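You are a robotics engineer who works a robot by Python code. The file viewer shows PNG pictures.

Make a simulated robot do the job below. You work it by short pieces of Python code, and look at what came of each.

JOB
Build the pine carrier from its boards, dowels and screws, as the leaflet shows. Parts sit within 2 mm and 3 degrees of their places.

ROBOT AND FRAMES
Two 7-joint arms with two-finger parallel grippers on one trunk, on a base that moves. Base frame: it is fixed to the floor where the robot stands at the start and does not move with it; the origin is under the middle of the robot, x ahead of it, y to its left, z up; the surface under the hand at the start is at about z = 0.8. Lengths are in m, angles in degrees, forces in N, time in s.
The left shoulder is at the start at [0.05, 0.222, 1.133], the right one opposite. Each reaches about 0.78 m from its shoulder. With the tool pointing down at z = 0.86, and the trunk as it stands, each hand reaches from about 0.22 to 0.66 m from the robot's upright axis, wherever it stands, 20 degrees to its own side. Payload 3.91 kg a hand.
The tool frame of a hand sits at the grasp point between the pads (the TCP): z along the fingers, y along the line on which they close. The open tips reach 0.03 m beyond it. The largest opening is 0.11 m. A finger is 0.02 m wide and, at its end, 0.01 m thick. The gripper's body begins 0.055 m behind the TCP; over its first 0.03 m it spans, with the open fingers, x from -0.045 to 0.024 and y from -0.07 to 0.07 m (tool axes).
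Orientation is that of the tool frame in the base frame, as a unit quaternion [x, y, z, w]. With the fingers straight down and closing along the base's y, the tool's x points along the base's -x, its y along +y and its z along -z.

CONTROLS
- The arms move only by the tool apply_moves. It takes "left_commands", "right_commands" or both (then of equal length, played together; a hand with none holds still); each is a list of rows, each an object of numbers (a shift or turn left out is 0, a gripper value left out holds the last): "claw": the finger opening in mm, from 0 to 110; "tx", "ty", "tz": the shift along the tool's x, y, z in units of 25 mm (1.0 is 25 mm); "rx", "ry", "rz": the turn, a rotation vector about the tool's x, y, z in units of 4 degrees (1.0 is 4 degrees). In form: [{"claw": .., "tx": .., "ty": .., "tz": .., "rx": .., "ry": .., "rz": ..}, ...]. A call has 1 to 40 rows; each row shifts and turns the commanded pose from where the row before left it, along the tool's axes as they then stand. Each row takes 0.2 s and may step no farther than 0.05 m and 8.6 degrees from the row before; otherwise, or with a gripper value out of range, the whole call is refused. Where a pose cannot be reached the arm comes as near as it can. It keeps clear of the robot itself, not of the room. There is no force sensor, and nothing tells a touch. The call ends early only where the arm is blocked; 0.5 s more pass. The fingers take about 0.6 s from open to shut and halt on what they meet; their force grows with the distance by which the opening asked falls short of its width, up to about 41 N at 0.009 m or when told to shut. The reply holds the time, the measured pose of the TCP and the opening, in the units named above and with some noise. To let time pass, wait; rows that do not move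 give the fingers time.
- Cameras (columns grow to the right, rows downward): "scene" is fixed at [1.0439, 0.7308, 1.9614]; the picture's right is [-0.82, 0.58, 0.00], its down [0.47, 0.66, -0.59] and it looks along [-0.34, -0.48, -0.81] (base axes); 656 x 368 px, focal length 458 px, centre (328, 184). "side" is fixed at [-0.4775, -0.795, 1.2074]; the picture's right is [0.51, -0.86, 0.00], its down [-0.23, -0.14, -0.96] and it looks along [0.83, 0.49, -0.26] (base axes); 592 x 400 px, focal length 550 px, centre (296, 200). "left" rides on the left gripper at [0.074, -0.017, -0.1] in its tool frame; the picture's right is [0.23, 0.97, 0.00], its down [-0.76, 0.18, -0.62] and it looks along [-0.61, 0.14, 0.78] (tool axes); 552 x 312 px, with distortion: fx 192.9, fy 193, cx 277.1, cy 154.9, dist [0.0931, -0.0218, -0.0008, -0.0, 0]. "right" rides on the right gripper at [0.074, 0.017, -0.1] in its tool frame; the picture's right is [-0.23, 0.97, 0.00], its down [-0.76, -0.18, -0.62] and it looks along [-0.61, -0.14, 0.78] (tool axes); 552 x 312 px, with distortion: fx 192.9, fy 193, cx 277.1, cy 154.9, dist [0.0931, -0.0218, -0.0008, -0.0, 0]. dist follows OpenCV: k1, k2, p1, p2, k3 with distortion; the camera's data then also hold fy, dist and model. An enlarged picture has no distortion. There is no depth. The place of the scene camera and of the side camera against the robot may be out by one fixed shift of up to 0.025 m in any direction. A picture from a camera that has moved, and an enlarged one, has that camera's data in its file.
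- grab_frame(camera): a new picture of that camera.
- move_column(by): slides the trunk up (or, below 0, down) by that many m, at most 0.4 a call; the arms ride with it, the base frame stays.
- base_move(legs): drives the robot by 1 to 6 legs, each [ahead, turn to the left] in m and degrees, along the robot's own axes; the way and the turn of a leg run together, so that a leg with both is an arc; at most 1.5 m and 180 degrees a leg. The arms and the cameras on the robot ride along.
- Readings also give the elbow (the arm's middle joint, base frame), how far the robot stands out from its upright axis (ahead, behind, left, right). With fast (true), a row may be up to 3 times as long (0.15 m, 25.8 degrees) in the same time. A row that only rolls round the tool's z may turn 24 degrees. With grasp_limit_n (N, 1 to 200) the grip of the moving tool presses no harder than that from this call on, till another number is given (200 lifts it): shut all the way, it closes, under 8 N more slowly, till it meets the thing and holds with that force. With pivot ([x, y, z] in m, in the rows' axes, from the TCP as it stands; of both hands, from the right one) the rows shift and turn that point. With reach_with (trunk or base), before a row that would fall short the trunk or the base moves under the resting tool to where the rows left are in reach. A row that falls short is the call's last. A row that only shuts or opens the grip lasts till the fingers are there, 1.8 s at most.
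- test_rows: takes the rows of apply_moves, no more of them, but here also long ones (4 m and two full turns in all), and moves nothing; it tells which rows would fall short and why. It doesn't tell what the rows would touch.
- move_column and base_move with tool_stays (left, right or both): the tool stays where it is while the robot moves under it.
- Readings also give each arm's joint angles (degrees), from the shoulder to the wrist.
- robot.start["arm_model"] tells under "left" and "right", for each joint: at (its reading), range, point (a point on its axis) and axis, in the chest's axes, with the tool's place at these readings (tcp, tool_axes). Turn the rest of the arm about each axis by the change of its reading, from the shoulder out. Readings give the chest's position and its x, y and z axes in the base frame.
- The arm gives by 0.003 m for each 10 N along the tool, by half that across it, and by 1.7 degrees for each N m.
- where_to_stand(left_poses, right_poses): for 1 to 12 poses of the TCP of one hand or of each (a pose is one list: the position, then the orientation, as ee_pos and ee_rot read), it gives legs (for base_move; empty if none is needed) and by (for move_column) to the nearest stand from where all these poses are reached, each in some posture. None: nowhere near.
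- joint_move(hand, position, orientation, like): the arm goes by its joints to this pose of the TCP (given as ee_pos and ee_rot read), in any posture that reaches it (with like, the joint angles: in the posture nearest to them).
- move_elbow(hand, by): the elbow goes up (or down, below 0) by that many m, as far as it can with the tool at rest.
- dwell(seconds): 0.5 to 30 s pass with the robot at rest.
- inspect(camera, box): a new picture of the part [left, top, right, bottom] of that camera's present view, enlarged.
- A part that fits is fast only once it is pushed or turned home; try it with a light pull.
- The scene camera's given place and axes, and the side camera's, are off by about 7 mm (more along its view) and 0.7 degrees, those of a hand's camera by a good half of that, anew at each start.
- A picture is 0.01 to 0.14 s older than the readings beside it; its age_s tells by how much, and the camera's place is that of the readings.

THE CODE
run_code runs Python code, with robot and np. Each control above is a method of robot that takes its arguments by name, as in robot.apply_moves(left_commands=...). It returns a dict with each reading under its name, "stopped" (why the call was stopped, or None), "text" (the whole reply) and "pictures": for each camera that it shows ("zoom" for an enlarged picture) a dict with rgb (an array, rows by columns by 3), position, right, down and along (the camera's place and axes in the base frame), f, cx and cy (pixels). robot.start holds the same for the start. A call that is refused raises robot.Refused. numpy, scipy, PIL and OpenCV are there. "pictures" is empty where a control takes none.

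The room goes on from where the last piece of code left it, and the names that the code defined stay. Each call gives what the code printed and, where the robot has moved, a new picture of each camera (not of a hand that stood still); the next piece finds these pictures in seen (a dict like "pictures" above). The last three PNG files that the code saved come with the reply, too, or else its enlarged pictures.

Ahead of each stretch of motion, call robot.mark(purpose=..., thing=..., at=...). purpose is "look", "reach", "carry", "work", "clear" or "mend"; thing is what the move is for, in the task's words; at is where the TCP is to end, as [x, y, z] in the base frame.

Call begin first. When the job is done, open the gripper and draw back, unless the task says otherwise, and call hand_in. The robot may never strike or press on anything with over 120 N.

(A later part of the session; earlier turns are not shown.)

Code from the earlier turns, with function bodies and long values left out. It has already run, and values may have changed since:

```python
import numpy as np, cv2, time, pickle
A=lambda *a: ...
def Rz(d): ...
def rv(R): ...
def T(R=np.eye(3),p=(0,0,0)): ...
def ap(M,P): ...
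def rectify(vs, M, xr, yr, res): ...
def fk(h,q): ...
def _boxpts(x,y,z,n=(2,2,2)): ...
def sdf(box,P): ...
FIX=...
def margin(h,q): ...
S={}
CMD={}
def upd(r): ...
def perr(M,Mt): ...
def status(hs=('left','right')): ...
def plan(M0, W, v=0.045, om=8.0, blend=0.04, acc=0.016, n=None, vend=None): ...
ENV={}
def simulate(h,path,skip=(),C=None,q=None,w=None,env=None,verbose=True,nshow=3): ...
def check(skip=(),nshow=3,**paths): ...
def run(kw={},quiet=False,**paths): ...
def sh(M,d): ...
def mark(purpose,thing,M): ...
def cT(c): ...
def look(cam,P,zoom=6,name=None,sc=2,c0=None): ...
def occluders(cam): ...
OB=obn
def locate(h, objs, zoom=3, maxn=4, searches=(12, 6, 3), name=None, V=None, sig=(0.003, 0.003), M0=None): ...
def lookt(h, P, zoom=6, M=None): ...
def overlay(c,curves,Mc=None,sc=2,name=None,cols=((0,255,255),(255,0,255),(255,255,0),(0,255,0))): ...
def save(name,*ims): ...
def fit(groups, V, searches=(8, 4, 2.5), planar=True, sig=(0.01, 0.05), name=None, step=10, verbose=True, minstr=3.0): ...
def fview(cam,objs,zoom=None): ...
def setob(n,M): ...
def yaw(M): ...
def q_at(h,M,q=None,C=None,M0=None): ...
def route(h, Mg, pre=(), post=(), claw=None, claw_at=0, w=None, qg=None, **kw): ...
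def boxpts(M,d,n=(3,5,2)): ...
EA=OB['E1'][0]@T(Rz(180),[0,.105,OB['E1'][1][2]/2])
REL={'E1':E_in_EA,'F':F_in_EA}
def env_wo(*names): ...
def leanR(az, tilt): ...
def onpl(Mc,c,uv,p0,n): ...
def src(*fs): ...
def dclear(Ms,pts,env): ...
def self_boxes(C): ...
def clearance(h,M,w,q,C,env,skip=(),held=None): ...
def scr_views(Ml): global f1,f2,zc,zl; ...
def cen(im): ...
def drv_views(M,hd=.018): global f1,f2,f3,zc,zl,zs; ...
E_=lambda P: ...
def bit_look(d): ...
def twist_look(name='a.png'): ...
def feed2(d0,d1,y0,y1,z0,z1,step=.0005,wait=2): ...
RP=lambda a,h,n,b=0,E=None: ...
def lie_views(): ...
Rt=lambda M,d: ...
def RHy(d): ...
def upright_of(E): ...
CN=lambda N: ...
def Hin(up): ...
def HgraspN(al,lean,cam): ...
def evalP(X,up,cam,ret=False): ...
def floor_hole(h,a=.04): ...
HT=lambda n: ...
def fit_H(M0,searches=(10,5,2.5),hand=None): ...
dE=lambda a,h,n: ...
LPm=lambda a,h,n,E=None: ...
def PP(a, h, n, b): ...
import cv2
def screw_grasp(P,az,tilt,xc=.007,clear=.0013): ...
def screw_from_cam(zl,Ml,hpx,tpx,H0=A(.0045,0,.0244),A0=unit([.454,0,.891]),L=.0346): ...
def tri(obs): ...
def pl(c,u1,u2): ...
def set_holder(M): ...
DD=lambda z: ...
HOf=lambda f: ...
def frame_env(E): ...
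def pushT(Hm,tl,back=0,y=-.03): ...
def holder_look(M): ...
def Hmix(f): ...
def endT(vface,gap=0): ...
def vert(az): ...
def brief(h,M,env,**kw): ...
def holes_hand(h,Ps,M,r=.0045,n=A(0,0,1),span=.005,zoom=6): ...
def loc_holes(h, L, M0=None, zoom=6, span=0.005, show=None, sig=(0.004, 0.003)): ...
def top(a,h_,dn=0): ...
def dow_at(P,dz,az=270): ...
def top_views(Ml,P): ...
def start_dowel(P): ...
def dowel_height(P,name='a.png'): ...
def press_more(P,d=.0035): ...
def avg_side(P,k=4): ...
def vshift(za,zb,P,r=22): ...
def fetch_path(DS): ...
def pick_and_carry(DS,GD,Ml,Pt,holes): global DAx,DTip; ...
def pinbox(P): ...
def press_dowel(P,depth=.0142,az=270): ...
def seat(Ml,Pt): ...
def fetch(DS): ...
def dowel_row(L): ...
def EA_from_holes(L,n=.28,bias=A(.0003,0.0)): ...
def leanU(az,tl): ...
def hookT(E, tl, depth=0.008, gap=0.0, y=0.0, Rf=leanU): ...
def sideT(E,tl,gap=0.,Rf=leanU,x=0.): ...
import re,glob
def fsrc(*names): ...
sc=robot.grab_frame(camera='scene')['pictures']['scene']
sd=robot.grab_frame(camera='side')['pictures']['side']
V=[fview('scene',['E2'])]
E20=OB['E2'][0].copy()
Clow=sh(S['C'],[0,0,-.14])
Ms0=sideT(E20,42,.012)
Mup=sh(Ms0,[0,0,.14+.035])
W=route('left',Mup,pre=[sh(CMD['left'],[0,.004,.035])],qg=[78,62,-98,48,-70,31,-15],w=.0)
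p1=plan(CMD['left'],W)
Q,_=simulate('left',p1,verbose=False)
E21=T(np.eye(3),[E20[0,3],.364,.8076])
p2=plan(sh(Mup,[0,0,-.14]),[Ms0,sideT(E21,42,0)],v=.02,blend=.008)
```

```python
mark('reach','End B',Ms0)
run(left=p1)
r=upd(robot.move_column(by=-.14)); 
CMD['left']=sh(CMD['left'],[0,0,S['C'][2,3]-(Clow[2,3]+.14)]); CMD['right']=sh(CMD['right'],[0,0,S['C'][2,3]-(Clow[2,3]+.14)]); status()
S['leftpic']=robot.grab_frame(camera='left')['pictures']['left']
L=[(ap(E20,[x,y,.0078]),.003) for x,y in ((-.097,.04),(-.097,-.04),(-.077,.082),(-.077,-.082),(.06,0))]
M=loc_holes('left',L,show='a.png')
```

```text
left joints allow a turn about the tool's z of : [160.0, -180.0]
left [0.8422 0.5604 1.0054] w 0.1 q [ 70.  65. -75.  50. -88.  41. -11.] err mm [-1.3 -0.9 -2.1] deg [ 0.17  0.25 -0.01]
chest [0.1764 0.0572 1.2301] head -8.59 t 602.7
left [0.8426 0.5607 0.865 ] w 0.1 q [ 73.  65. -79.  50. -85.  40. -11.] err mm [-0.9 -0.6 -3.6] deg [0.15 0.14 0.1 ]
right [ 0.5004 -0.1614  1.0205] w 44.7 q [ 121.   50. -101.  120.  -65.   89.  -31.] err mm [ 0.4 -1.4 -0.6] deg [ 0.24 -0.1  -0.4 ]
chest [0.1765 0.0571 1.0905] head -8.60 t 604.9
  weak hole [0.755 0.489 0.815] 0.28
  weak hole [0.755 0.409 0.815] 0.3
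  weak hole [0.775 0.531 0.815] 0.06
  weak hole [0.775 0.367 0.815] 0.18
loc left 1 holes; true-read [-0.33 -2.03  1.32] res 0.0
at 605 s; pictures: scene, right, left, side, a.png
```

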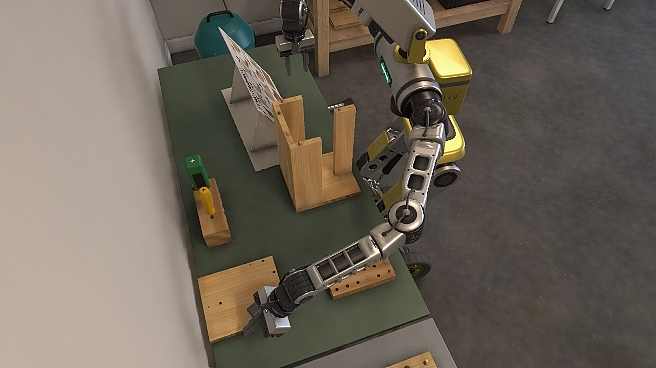

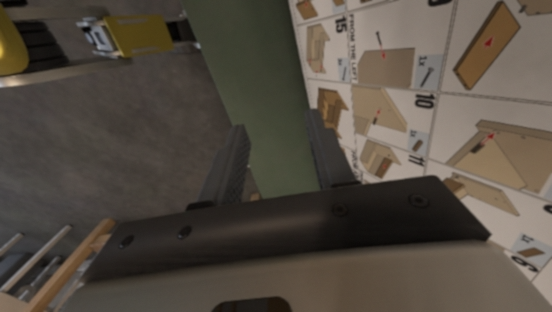

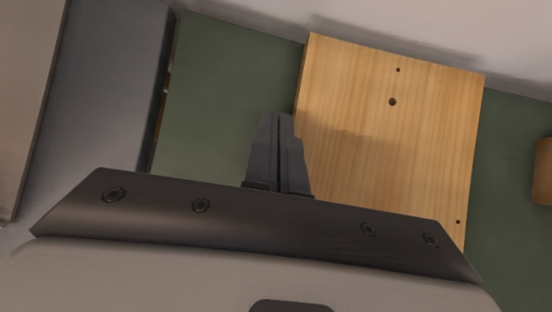

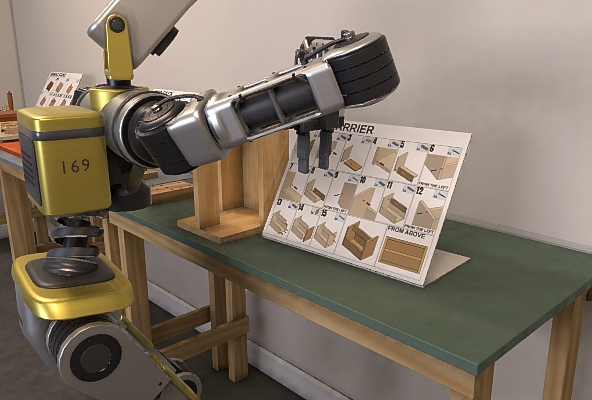

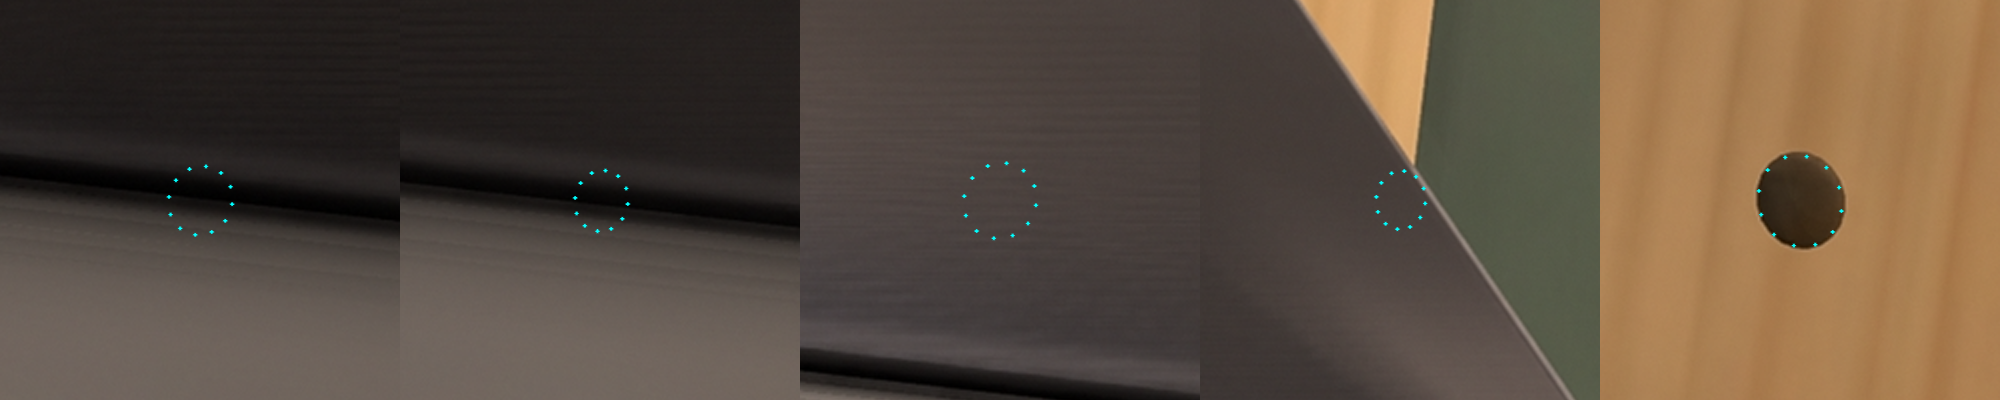

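```python
M=locate('left',['E2'],zoom=2.5,name='a.png')
zl=lookt('left',A(.98,.47,.86),2,M); zs=look('scene',A(.98,.47,.86),5)
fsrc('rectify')
ims=[]
for uw in (.975,.99):
    F=T(np.c_[[0,-1,0],[0,0,1],[-1,0,0]],[uw,.47,.87])
    a=rectify([(zl['M'],zl)],F,(-.15,.15),(-.12,.12),.0005); b=rectify([(cT(zs),zs)],F,(-.15,.15),(-.12,.12),.0005)
    def enh(x):
        g=cv2.GaussianBlur(x.astype(np.float32).mean(2),(0,0),2); g=g/(cv2.GaussianBlur(g,(0,0),25)+1); return np.clip(128+(g-1)*2500,0,255).astype(np.uint8)
    ims.append(np.hstack([a,b,np.dstack([enh(a)]*3),np.dstack([enh(b)]*3)]))
save('b.png',*ims)
```

```text
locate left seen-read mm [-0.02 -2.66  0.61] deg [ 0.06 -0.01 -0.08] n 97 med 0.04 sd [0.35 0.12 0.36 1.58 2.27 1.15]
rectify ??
at 605 s; pictures: a.png
```

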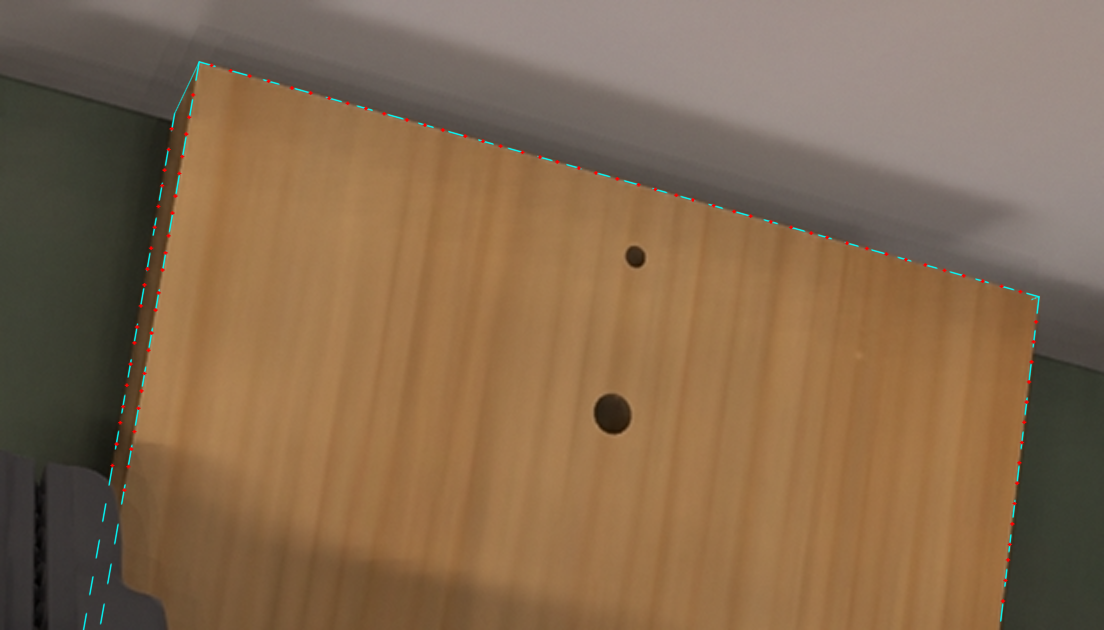

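```python
zl=lookt('left',A(.98,.45,.81),2.2,M)
ims=[]
for uw in (.97,.98,.99):
    F=T(np.c_[[0,-1,0],[0,0,1],[-1,0,0]],[uw,.449,.80])
    a=rectify([(zl['M'],zl)],F,(-.15,.15),(-.04,.04),.00025); a=np.clip((a.astype(np.float32)-50)*2.2,0,255).astype(np.uint8)
    for x in range(0,1200,40): cv2.line(a,(x,0),(x,12 if x%200 else 30),(0,255,255),1)
    ims.append(a)
save('b.png',*ims)
```

```text
at 605 s; pictures: b.png
```

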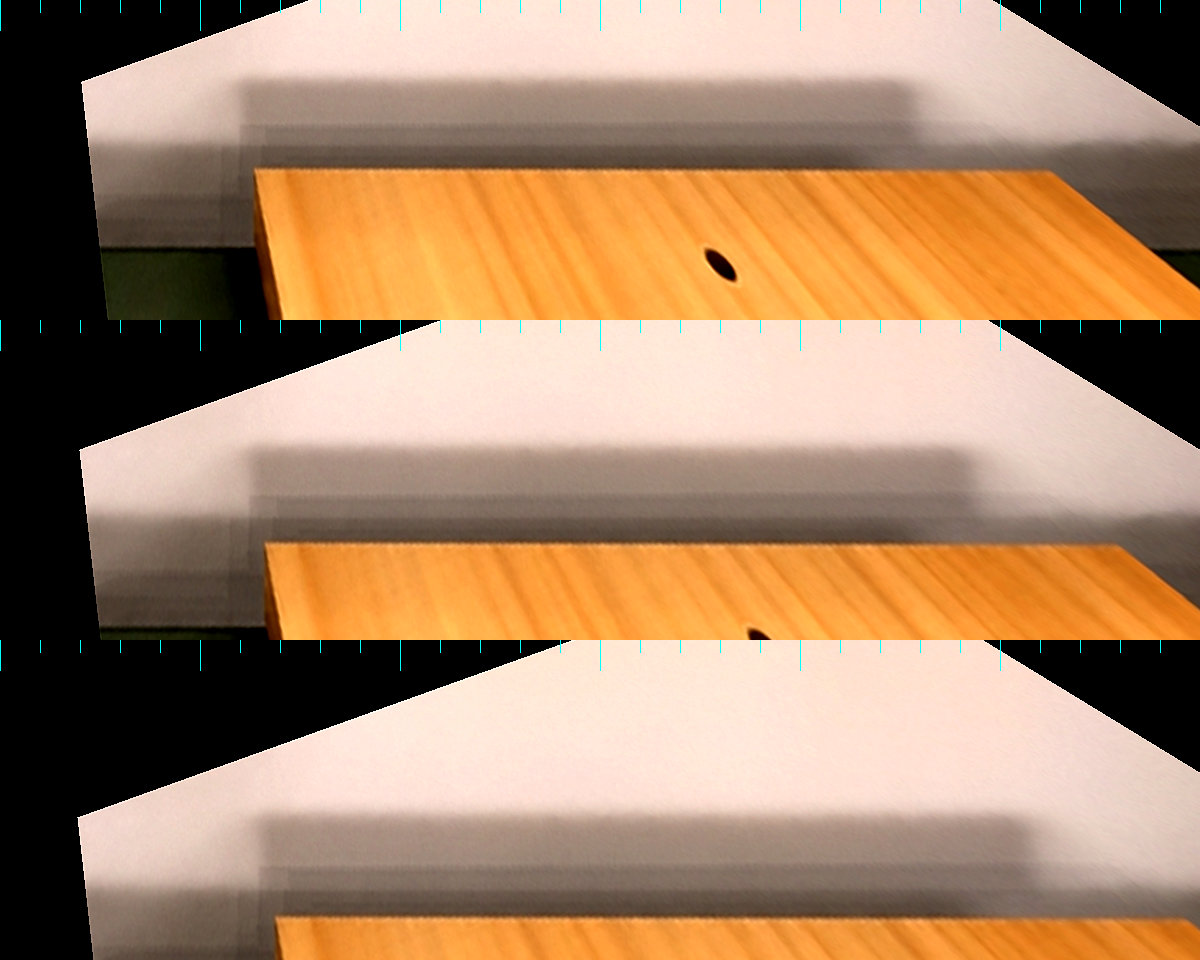

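```python
ENV['wall']=(T(p=[.980+.1,0,1.25]),A(.2,4,2.5))
dC=A(.0005,.003,.0028)
E21=T(np.eye(3),[E20[0,3],.366,.8076])
Wp=[sh(sideT(E20,42,.007),dC),sh(sideT(E21,42,0),dC+A(0,-.001,0))]
p=plan(CMD['left'],Wp,v=.014,blend=.005,acc=.008)
check(left=p,skip=('E2',))
mark('work','End B',Wp[-1]); run(left=p)
setob('E2',E21); V=[fview('scene',['E2'],4)]; fit([['E2']],V,searches=(20,8,4,2.5),name='a.png'); print(OB['E2'][0][:3,3],yaw(OB['E2'][0]))
```

```text
left 10 rows; ik err 0.0 mm; limit margin (46, 4, 2); q end [  73.   64.  -86.   67. -106.   35.   19.] clear [(6, 'tip', 'bench', 3), (104, 'fore', 'pins', 4), (108, 'tip', 'wall', 2)]
arm gap (0.404, 'upper', 'cam', 2)
test_rows: every row is in reach 
left joints allow a turn about the tool's z of : [190.0, -150.0]
left [0.8444 0.4666 0.8318] w 0.1 q [  71.   64.  -85.   67. -107.   36.   20.] err mm [ 0.7 -1.4 -3.5] deg [0.25 0.15 0.03]
chest [0.1766 0.0572 1.0904] head -8.60 t 607.4
fit ['E2'] moved mm [ 0.1  -2.05  0.  ] deg [-0.    0.   -0.22] n 76 sd [0.1 0.  0.  0.  0.  0.6]
   med px 0.05, share within 1 px 1.00
[0.852  0.364  0.8076] -0.2205554973002234
at 607 s; pictures: scene, left, side, a.png
```

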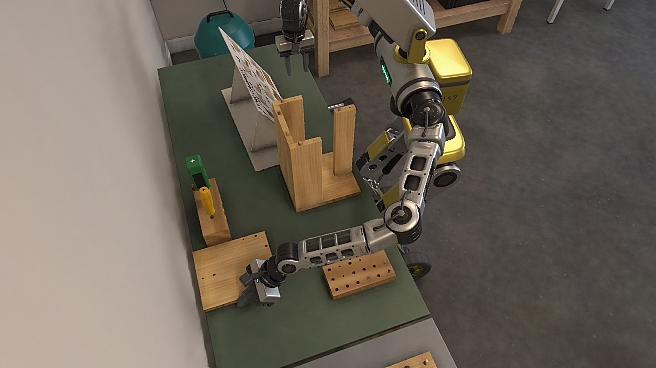

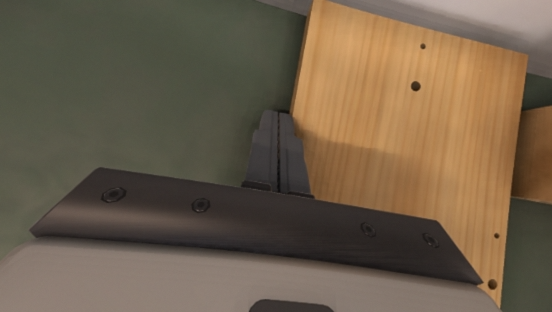

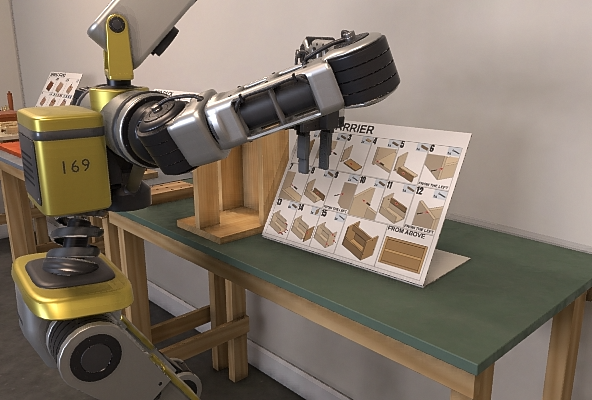

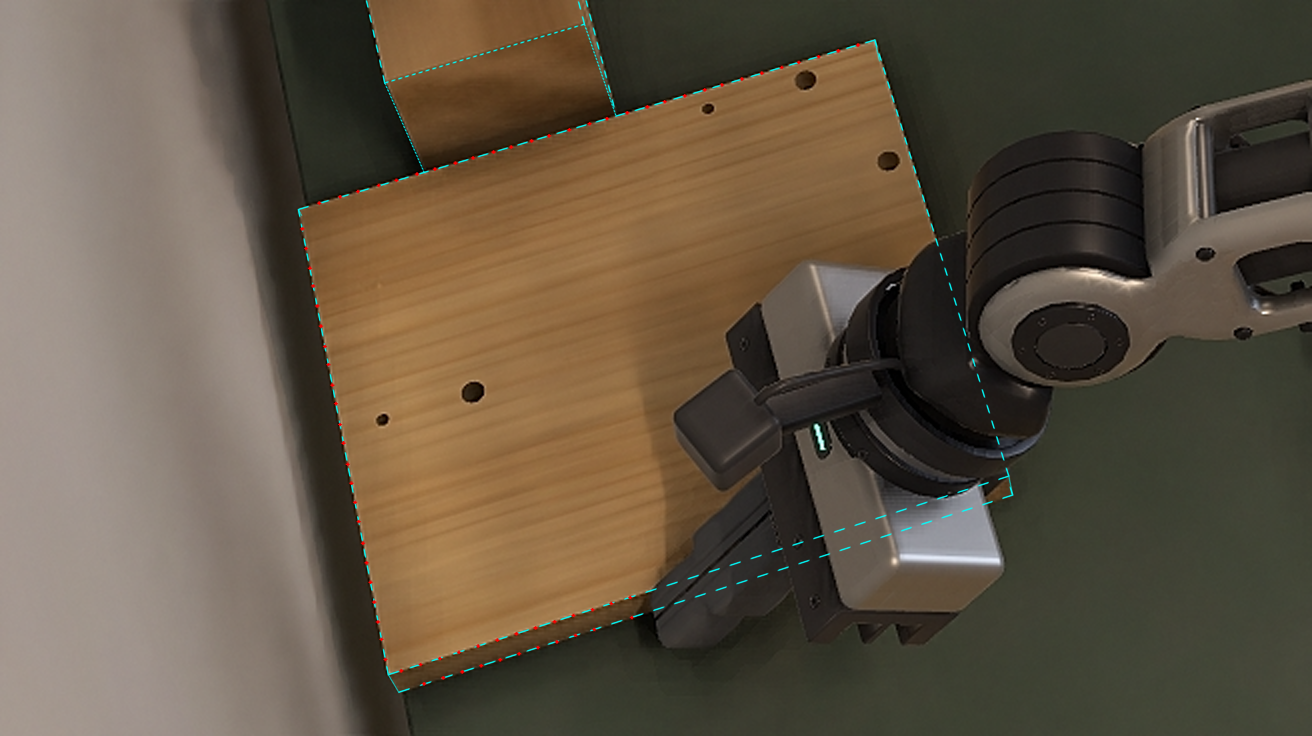

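```python
M=locate('left',['E2'],zoom=2.5); print('true-CMD',perr(M,CMD['left']))
E21=OB['E2'][0].copy()
Mh=hookT(E21,48,.0055,.0012); print(Mh.round(4))
Mpre=Mh@T(p=[0.002,0,-.018])
Wp=[sh(CMD['left'],[0,.004,.028]),(sh(Mpre,dC+A(-.02,.02,.012)),80),sh(Mpre,dC)]
p=plan(CMD['left'],Wp,v=.03,blend=.015,acc=.012)
check(left=p,nshow=5)
Q,_=simulate('left',p,verbose=False)
# the pull: centre path of the board with a gentle S
def pull_path(E0,uend,vend,amax=6.5,Rr=.55,ds=.002):
    best_=None
    for Ls in np.arange(0,.25,.002):
        x,y,a=E0[0,3],E0[1,3],np.radians(yaw(E0)); out=[]; ph=0; s=0; run_=0
        while x>uend:
            if ph==0:
                if s>.008: a+=ds/Rr
                if a>=np.radians(amax): ph=1
            elif ph==1:
                run_+=ds
                if run_>=Ls: ph=2
            elif ph==2:
                a-=ds/Rr
                if a<=0: a=0; ph=3
            x-=ds*np.cos(a); y-=ds*np.sin(a); s+=ds; out.append(T(Rz(np.degrees(a)),[x,y,.8076]))
        if best_ is None or abs(y-vend)<best_[0]: best_=(abs(y-vend),out)
    return best_[1]
EP=pull_path(E21,.455,.342)
P2=boxpts(np.eye(4),OB['E2'][1],(22,19,2))
print(len(EP),EP[-1][:3,3],dclear(EP[::3],P2,env_wo('E2','bench')))
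for i in range(0,len(EP),15): print(EP[i][:2,3].round(3),round(yaw(EP[i]),1),end=' | ')
for tlend in (48,40,30,20):
    Ws=[]
    for i in range(0,len(EP),10):
        f=i/len(EP); g=min(1,i*.002/.06); Ws.append(hookT(EP[i],48+(tlend-48)*f,.0055+.004*g))
    pp=[(m,None) for m in Ws]
    print(tlend); simulate('left',pp,q=Q[-1],w=.08,env=env_wo('E2'),nshow=4)
```

```text
locate left seen-read mm [-0.83 -2.68 -0.56] deg [ 0.02  0.02 -0.07] n 129 med 0.04 sd [0.24 0.06 0.21 1.08 1.32 0.93]
true-CMD (array([-0.1555, -4.0636, -4.0411]), array([ 0.2694,  0.1719, -0.0398]))
[[ 0.6691 -0.0038  0.7431  0.9487]
 [-0.0026 -1.     -0.0029  0.3636]
 [ 0.7431  0.     -0.6691  0.8374]
 [ 0.      0.      0.      1.    ]]
left 8 rows; ik err 0.0 mm; limit margin (43, 4, 7); q end [  76.   41.  -84.   45. -112.   34.   23.] clear [(6, 'tip', 'E2', 0), (14, 'tip', 'wall', 7), (16, 'tip', 'bench', 0), (30, 'body', 'holder', 7), (65, 'body', 'yellow', 7)]
arm gap (0.368, 'upper', 'cam', 7)
test_rows: every row is in reach 
200 [0.4531 0.342  0.8076] [(7, 'holder'), (9, 'E1'), (9, 'S2'), (12, 'block')]
[0.85  0.364] -0.2 | [0.82  0.364] 2.1 | [0.79  0.362] 5.2 | [0.76  0.358] 6.7 | [0.73  0.355] 6.7 | [0.701 0.351] 6.7 | [0.671 0.348] 6.7 | [0.641 0.345] 5.6 | [0.611 0.342] 2.5 | [0.581 0.342] 0.0 | [0.551 0.342] 0.0 | [0.521 0.342] 0.0 | [0.491 0.342] 0.0 | [0.461 0.342] 0.0 | 48
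left 20 rows; ik err 0.0 mm; limit margin (0, 5, 16); q end [ -38.   54.   15.  142. -164.   61.   50.] clear [(5, 'tip', 'wall', 0), (6, 'tip', 'bench', 3), (27, 'body', 'holder', 0), (36, 'body', 'S2', 15)]
40
left 20 rows; ik err 0.0 mm; limit margin (3, 4, 19); q end [  63.   94.  -94.  141. -158.   55.   81.] clear [(5, 'tip', 'wall', 0), (6, 'tip', 'bench', 3), (27, 'body', 'holder', 0), (36, 'body', 'S2', 15)]
30
left 20 rows; ik err 0.0 mm; limit margin (6, 4, 19); q end [  69.   92.  -93.  138. -138.   60.   69.] clear [(5, 'tip', 'wall', 0), (6, 'tip', 'bench', 3), (27, 'body', 'holder', 0), (36, 'body', 'S2', 16)]
20
left 20 rows; ik err 0.0 mm; limit margin (11, 4, 19); q end [  74.   88.  -91.  133. -122.   66.   61.] clear [(5, 'tip', 'wall', 0), (6, 'tip', 'bench', 3), (27, 'body', 'holder', 0), (36, 'body', 'S2', 17)]
at 607 s; pictures: scene, side, 1775_zoom.png, 1776_zoom.png
```

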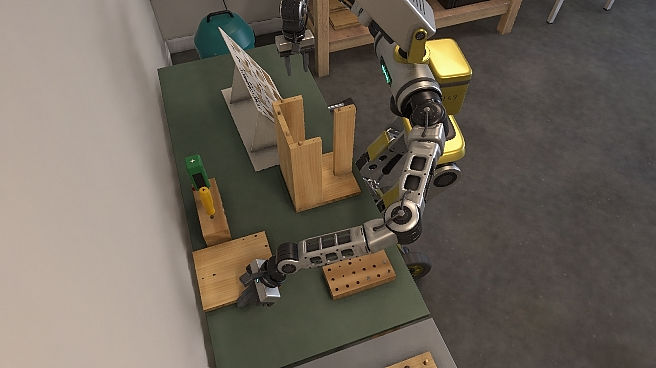

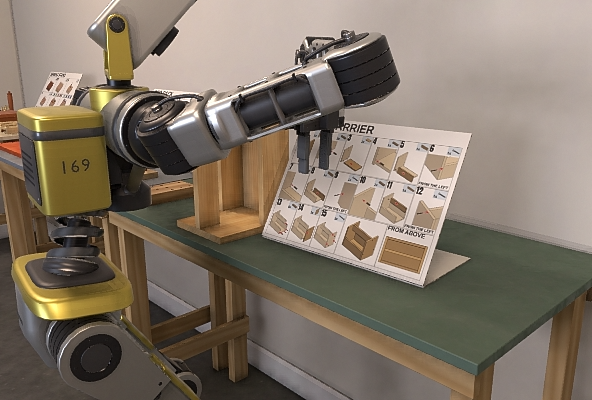

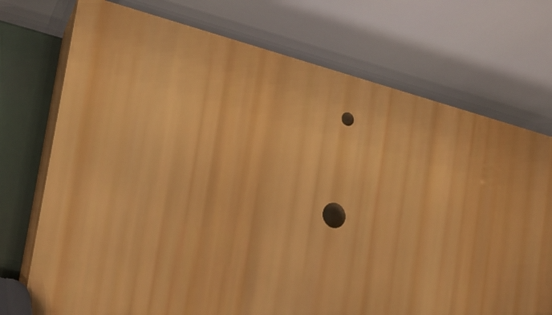

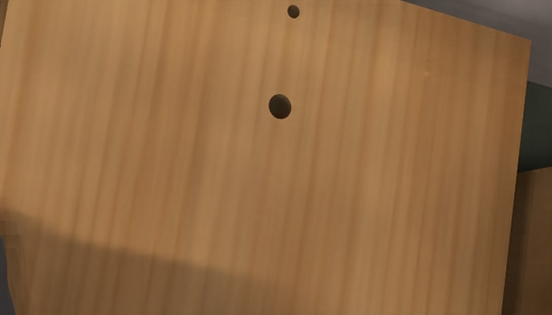

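```python
dC=A(.0003,.0035,.0035)
Wp=[sh(CMD['left'],[0,.004,.03]),(sh(Mpre,dC+A(-.02,.02,.012)),80),sh(Mpre,dC)]
p=plan(CMD['left'],Wp,v=.03,blend=.012,acc=.012)
mark('reach','End B',Mh); run(left=p)
M=locate('left',['E2'],zoom=2.5,name='a.png'); print('true-CMD',perr(M,CMD['left'])); print('true-Mpre',perr(M,Mpre))
```

```text
left joints allow a turn about the tool's z of : [200.0, -160.0]
left [0.9369 0.3658 0.8494] w 79.8 q [  75.   40.  -82.   45. -113.   34.   23.] err mm [-0.1 -1.3 -5. ] deg [-0.12  0.08 -0.12]
chest [0.1766 0.0572 1.0904] head -8.59 t 609.6
locate left seen-read mm [-1.14  0.   -0.34] deg [ 0.  0. -0.] n 6 med 0.39 sd [0.87 3.   2.88 2.99 3.   2.93]
true-CMD (array([-1.2056, -1.3305, -5.3756]), array([-0.1167,  0.0849, -0.1272]))
true-Mpre (array([-0.9056,  2.1695, -1.8756]), array([-0.1167,  0.0849, -0.1272]))
at 610 s; pictures: scene, left, side, a.png
```

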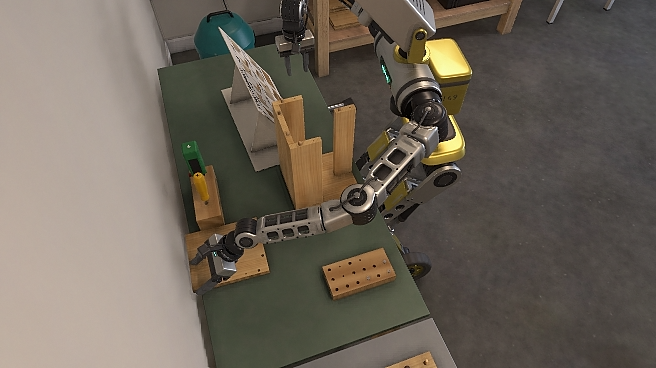

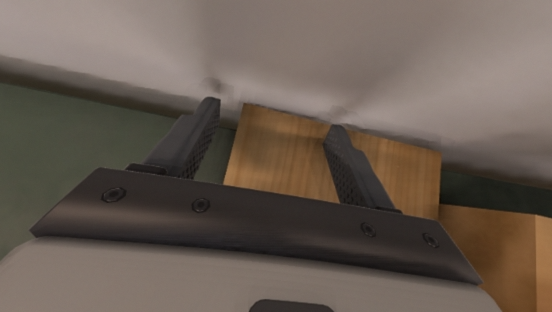

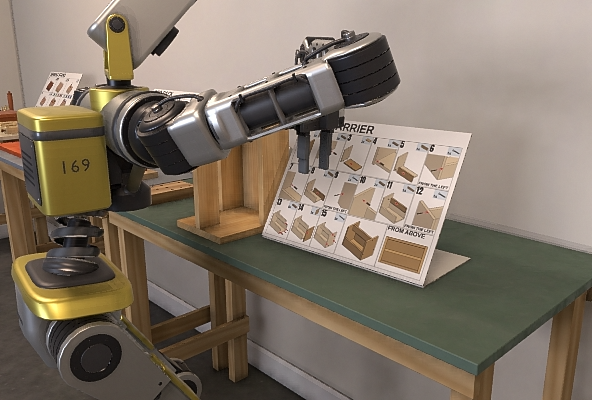

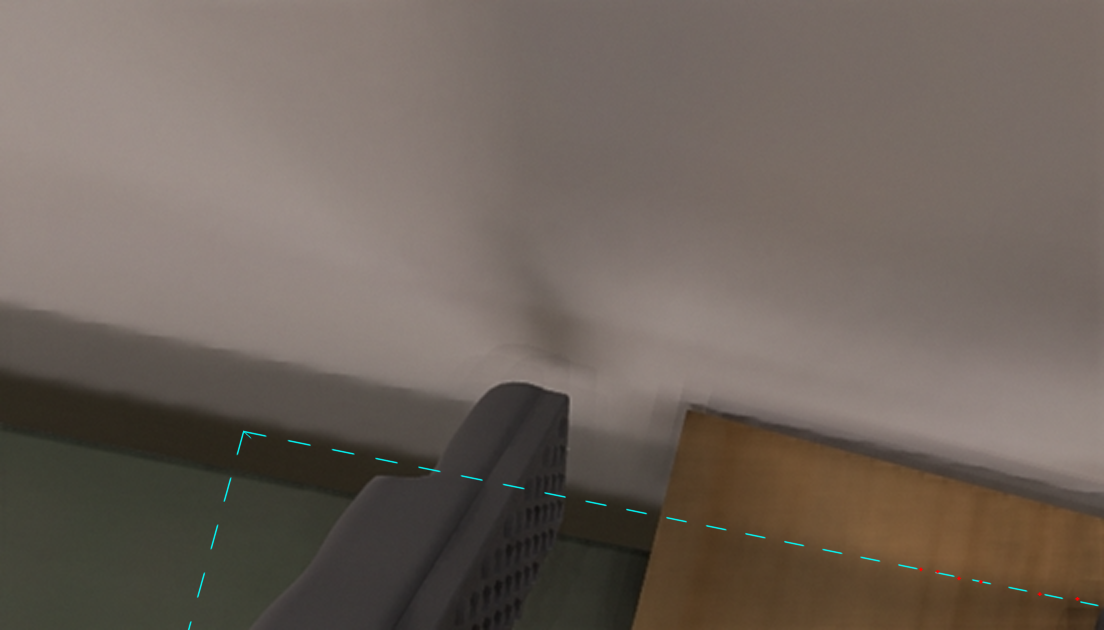

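```python
z=look('scene',A(.88,.24,.85),3); save('a.png',overlay(z,[ap(OB['HO'][0],_boxpts((-.5,.5),(-.5,.5),(.5,.5),(8,20,1))*OB['HO'][1]),ap(E21,_boxpts((-.5,.5),(-.5,.5),(.5,.5),(10,10,1))*OB['E2'][1])]))
z=look('scene',A(.90,.24,.82),5); save('b.png',overlay(z,[]))
for i,(m,c) in enumerate(p): print(i,m[:3,3].round(4),c)
```

```text
0 [0.8437 0.4694 0.8457] None
1 [0.8479 0.4671 0.8644] 80
2 [0.8649 0.4474 0.8656] None
3 [0.8821 0.4276 0.8659] None
4 [0.8992 0.4078 0.8662] None
5 [0.9164 0.3881 0.8654] None
6 [0.9301 0.3739 0.8585] None
7 [0.9369 0.3671 0.8544] None
at 610 s; pictures: a.png, b.png
```

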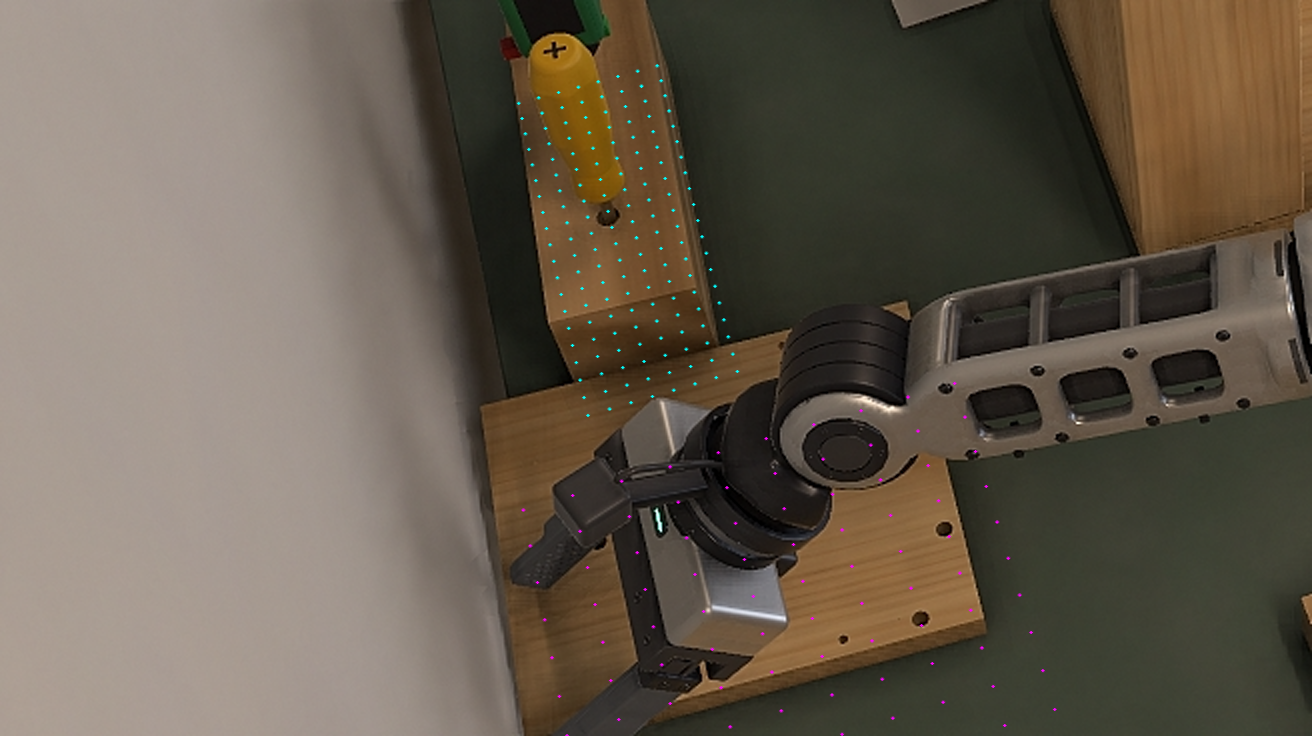

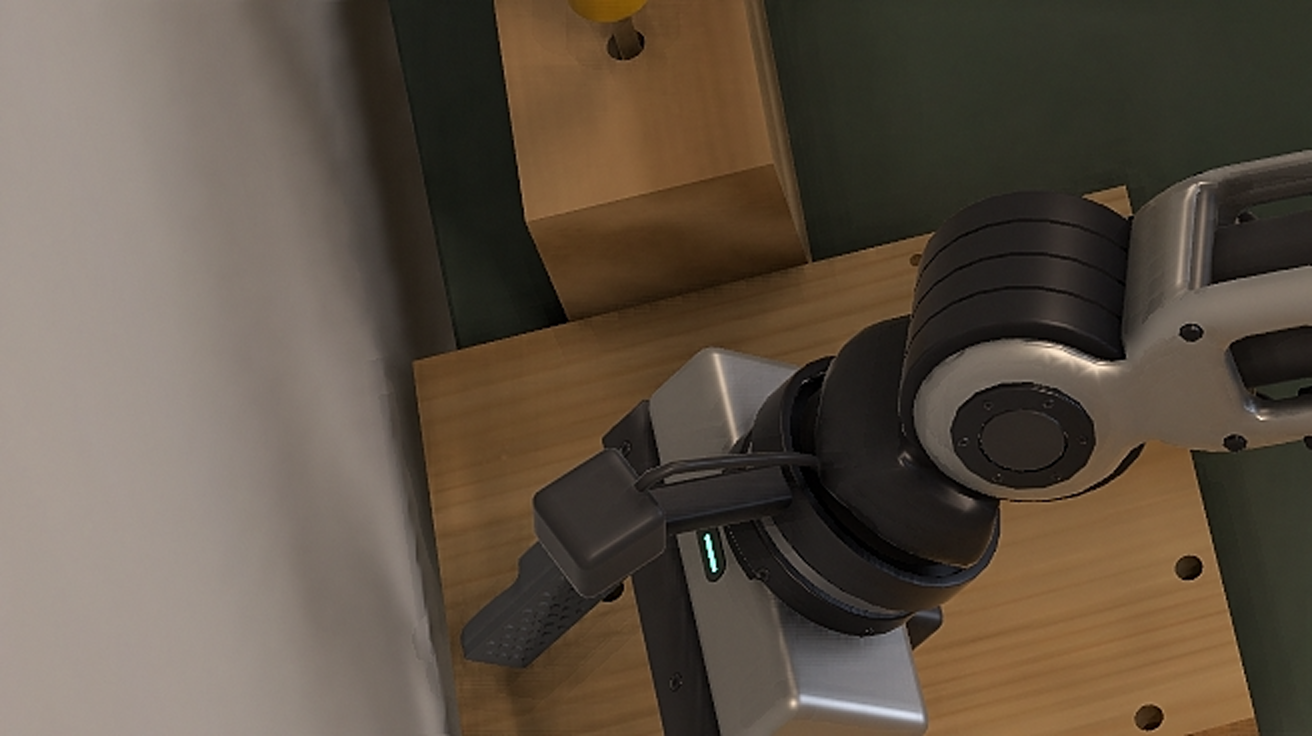

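```python
HO_prev=OB['HO'][0].copy()
c=look('scene',A(.87,.22,.83),2.6)
Mc=cT(c)
z=look('scene',A(.88,.24,.85),3)
def px(z,xy,zz): return onpl(cT(z),z,(A(xy)+.5)/2-.5,[0,0,zz],[0,0,1])[0].round(4)
print('E2 corners',px(z,(482,406),.8154),px(z,(905,302),.8154),px(z,(984,617),.8154)); print('holder',px(z,(550,322),.8688),px(z,(694,288),.8688))
a,b,c_=px(z,(482,406),.8154),px(z,(905,302),.8154),px(z,(984,617),.8154)
ctr=(a+c_)/2; ang=np.degrees(np.arctan2(*(a-b)[1::-1])); setob('E2',T(Rz(ang),[ctr[0],ctr[1],.8076]))
h1,h2=px(z,(550,322),.8688),px(z,(694,288),.8688); angh=np.degrees(np.arctan2(*(h1-h2)[1::-1])); ch=(h1+h2)/2-Rz(angh)@A(0,.095,0)
OB['HO']=(T(Rz(angh),[ch[0],ch[1],.8344]),OB['HO'][1])
V=[look('scene',A(.87,.22,.83),2.6)]; V[0]['occ']=occluders('scene')
fit([['E2'],['HO']],V,searches=(8,4,2.5),name='a.png'); set_holder(OB['HO'][0]); ENV['driver']=FIX['driver']
print('E2',OB['E2'][0][:3,3],yaw(OB['E2'][0]),'holder',OB['HO'][0][:3,3],yaw(OB['HO'][0]))
print(ap(OB['E2'][0],[[.105,.09,0],[.105,-.09,0],[-.105,.09,0],[-.105,-.09,0]]).round(4))
M=locate('left',['E2'],zoom=2.5,name='b.png'); print('true-CMD',perr(M,CMD['left']))
```

```text
E2 corners [0.966  0.2106 0.8154] [0.7579 0.2211 0.8154] [0.7654 0.3999 0.8154]
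holder [0.9207 0.211  0.8688] [0.8526 0.2149 0.8688]
fit ['E2'] moved mm [ 0.62 -0.15 -0.  ] deg [-0.    0.    0.12] n 21 sd [0.2 0.2 0.  0.  0.  2.8]
fit ['HO'] moved mm [0.32 0.82 0.  ] deg [ 0.   -0.    0.18] n 23 sd [0.2 4.  0.  0.  0.  2.5]
   med px 0.13, share within 1 px 0.98
E2 [0.8663 0.3051 0.8076] -2.769529936225025 holder [0.8815 0.1189 0.8344] -3.0928258511626296
[[0.9755 0.3899 0.8076]
 [0.9669 0.2101 0.8076]
 [0.7658 0.4001 0.8076]
 [0.7571 0.2203 0.8076]]
locate left seen-read mm [-0.47 -2.76 -0.45] deg [ 0.01 -0.    0.02] n 61 med 0.06 sd [0.2  0.15 0.39 2.65 2.9  1.2 ]
true-CMD (array([-0.5325, -4.0897, -5.4856]), array([-0.1047,  0.0811, -0.1037]))
at 610 s; pictures: a.png, b.png
```

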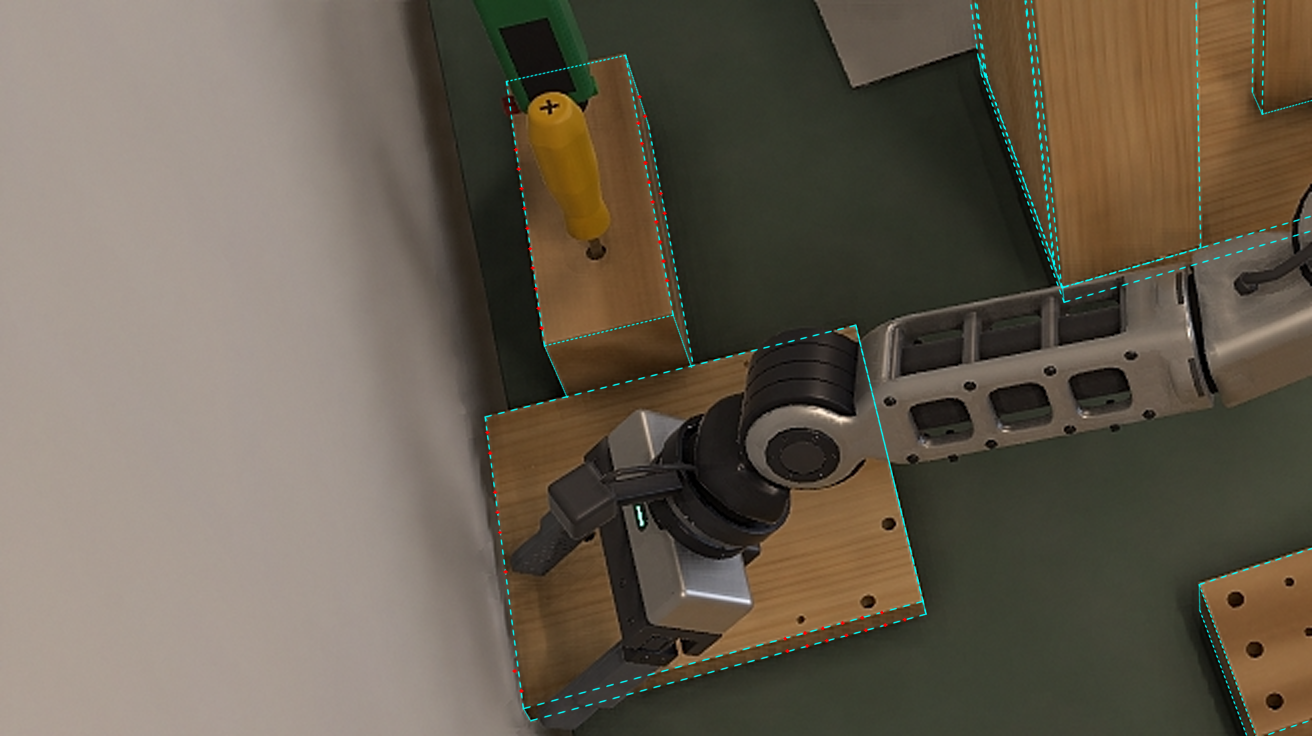

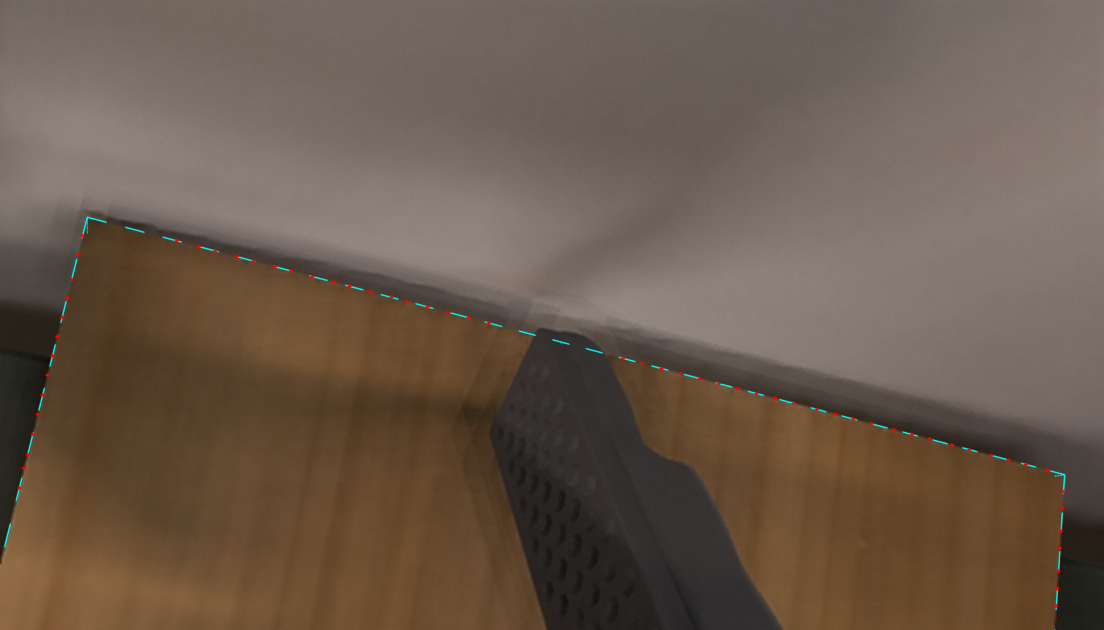

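```python
ENV['wall']=(T(p=[.978+.1,0,1.25]),A(.2,4,2.5))
E22=OB['E2'][0].copy()
def delay(p,k=2):
    cl=[c for m,c in p]; out=[None]*len(p)
    for i,c in enumerate(cl):
        if c is not None: out[min(i+k,len(p)-1)]=c
    return [(m,c) for (m,_),c in zip(p,out)]
def touchT(R,P,n,w=0.,zlow=.8045,gap=0.,h='left'):
    # closed fingers beside a board edge through P with outward normal n (horizontal): first contact below the board's top, lowest corner at zlow
    X=_boxpts((-.01,.01),(-.01,.01),(-.02,.03),(2,2,101))@R.T; dz=zlow-X[:,2].min(); X=X+[0,0,dz]; X=X[X[:,2]<=.8154]; n=A(n); d=X@n; k=d<d.min()+.0004; c=X[k].mean(0); c[2]=0
    return T(R,A(P[0],P[1],dz)-c+n*gap)
Pc=ap(E22,[-.088,-.09,0]); nc=-E22[:3,1]
res=[]
for az in (90,110,130,150,180):
  for tl in (10,20,30):
    for ro in (150,165,180,195,210,240,270):
        Rv=leanR(az,tl)@Rz(ro); Mt=touchT(Rv,Pc,nc,gap=.008); q=q_at('left',Mt); e=np.linalg.norm((S['C']@fk('left',q)[0])[:3,3]-Mt[:3,3])
        cl=clearance('left',Mt,0,q,S['C'],env_wo('E2','bench'))
        res.append((min(cl[0][0],.035)-2e-4*np.degrees(rv(Rv.T@CMD['left'][:3,:3])).dot(np.degrees(rv(Rv.T@CMD['left'][:3,:3])))**.5-e,az,tl,ro,cl[0],np.degrees(q).round(),margin('left',q).min().round()))
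res.sort(key=lambda a:-a[0])
for r_ in res[:12]: print(r_)
```

```text
(np.float64(0.026527526272738133), 130, 30, 150, (0.0338, 'wrist', 'S2'), array([ 73.,  51., -82.,  84., -95.,  54.,  20.]), np.float64(60.0))
(np.float64(0.02453778846169414), 110, 30, 150, (0.046, 'cam', 'yellow'), array([ 73.,  48., -79.,  75., -81.,  61., -11.]), np.float64(54.0))
(np.float64(0.022782704884039946), 110, 30, 165, (0.0399, 'body', 'S2'), array([ 73.,  49., -80.,  76., -81.,  60., -25.]), np.float64(55.0))
(np.float64(0.021635048326325217), 130, 30, 165, (0.0302, 'wrist', 'S2'), array([ 74.,  51., -83.,  85., -95.,  54.,   6.]), np.float64(59.0))
(np.float64(0.020644420128582357), 110, 30, 180, (0.0395, 'body', 'S2'), array([ 73.,  50., -81.,  78., -81.,  60., -40.]), np.float64(55.0))
(np.float64(0.019795702249604908), 110, 20, 180, (0.0347, 'body', 'holder'), array([ 78.,  45., -84.,  75., -87.,  68., -34.]), np.float64(47.0))
(np.float64(0.019653386225206692), 130, 20, 150, (0.0276, 'fore', 'S2'), array([ 77.,  45., -84.,  78., -95.,  66.,  21.]), np.float64(49.0))
(np.float64(0.01827056968620972), 110, 30, 195, (0.0366, 'body', 'S2'), array([ 73.,  51., -81.,  79., -81.,  60., -55.]), np.float64(55.0))
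(np.float64(0.017660304286259042), 110, 20, 195, (0.0403, 'fore', 'S2'), array([ 78.,  46., -85.,  76., -86.,  68., -49.]), np.float64(47.0))
(np.float64(0.016327171654157657), 110, 20, 165, (0.029, 'cam', 'yellow'), array([ 77.,  44., -84.,  74., -87.,  68., -20.]), np.float64(47.0))
(np.float64(0.01575227897349964), 130, 30, 180, (0.0263, 'body', 'S2'), array([ 75.,  52., -85.,  86., -95.,  53.,  -8.]), np.float64(58.0))
(np.float64(0.015749691435935357), 110, 30, 210, (0.039, 'body', 'holder'), array([ 74.,  47., -80.,  73., -80.,  61., -72.]), np.float64(54.0))
at 610 s; pictures: none, as the robot has not moved
```

```python
Rv=leanR(115,30)@Rz(150); dC=A(.0003,.0035,.003)
M0=touchT(Rv,Pc,nc,gap=.010); M1=sh(touchT(Rv,Pc,nc),[-.035,.057,0])
Wa=[sh(CMD['left'],[-.025,0,.025]),(sh(M0,dC+A(.02,.02,.045)),0),sh(M0,dC+A(0,0,.025)),sh(M0,dC)]
pa=delay(plan(CMD['left'],Wa,v=.035,blend=.015,acc=.012,vend=.007),1)
pb=plan(pa[-1][0],[sh(touchT(Rv,Pc,nc),dC),sh(M1,dC)],v=.011,acc=.006,blend=.004)
for i,(m,c) in enumerate(pa): print(i,m[:3,3].round(4),c)
check(left=pa,nshow=6); Q,_=simulate('left',pa,verbose=False); simulate('left',pb,q=Q[-1],w=0,env=env_wo('E2'),nshow=5);
```

```text
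0 [0.929  0.3671 0.8624] None
1 [0.9124 0.3646 0.8769] None
2 [0.8917 0.3438 0.8804] 0
3 [0.873  0.3223 0.8813] None
4 [0.8543 0.3007 0.8823] None
5 [0.8355 0.2791 0.8832] None
6 [0.8168 0.2575 0.8841] None
7 [0.7978 0.2357 0.8848] None
8 [0.7814 0.2183 0.8749] None
9 [0.7728 0.2098 0.8598] None
10 [0.7718 0.2087 0.8469] None
11 [0.7718 0.2087 0.8403] None
left 12 rows; ik err 0.0 mm; limit margin (46, 5, 1); q end [ 74.  49. -81.  78. -83.  59.  -4.] clear [(7, 'tip', 'E2', 11), (8, 'tip', 'bench', 11), (20, 'tip', 'wall', 0), (28, 'tip', 'holder', 6), (50, 'body', 'S2', 10), (51, 'body', 'F', 10)]
arm gap (0.36, 'body', 'cam', 9)
test_rows: every row is in reach 
left 8 rows; ik err 0.0 mm; limit margin (56, 6, 0); q end [ 71.  62. -80.  86. -80.  58.  -9.] clear [(8, 'tip', 'bench', 0), (35, 'body', 'S2', 6), (44, 'body', 'F', 5), (56, 'cam', 'yellow', 0), (59, 'tip', 'holder', 0)]
at 610 s; pictures: scene, side
```

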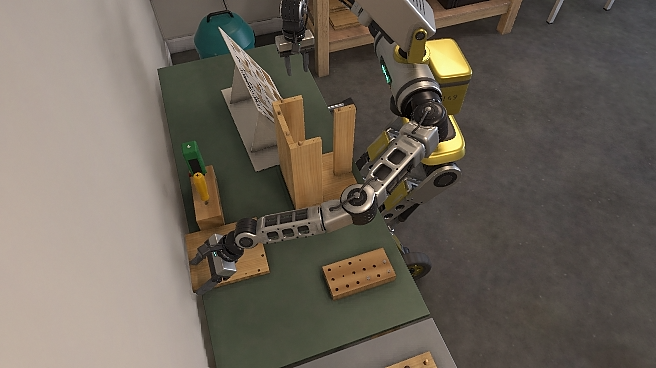

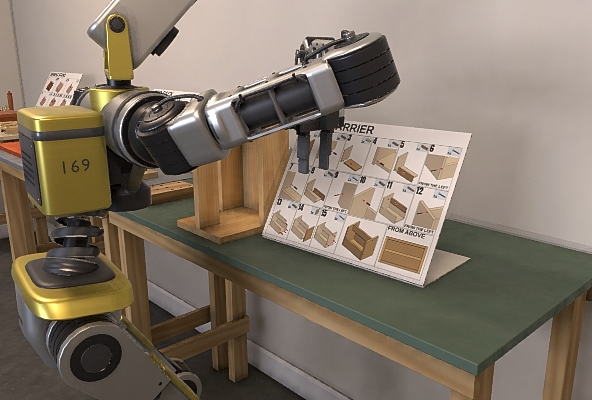

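```python
pa=[(m,0 if i==1 else None) for i,(m,c) in enumerate(pa)]
mark('mend','End B',M1); run(left=pa+pb)
z=look('scene',A(.85,.30,.82),3); save('a.png',overlay(z,[]))
```

```text
left joints allow a turn about the tool's z of : [160.0, -180.0]
left [0.7363 0.2745 0.8388] w 0.0 q [ 71.  62. -80.  86. -80.  58.  -9.] err mm [-1.  -1.3 -1.5] deg [-0.12 -0.12 -0.08]
chest [0.1766 0.0585 1.0928] head -8.60 t 613.9
at 614 s; pictures: scene, left, side, a.png
```

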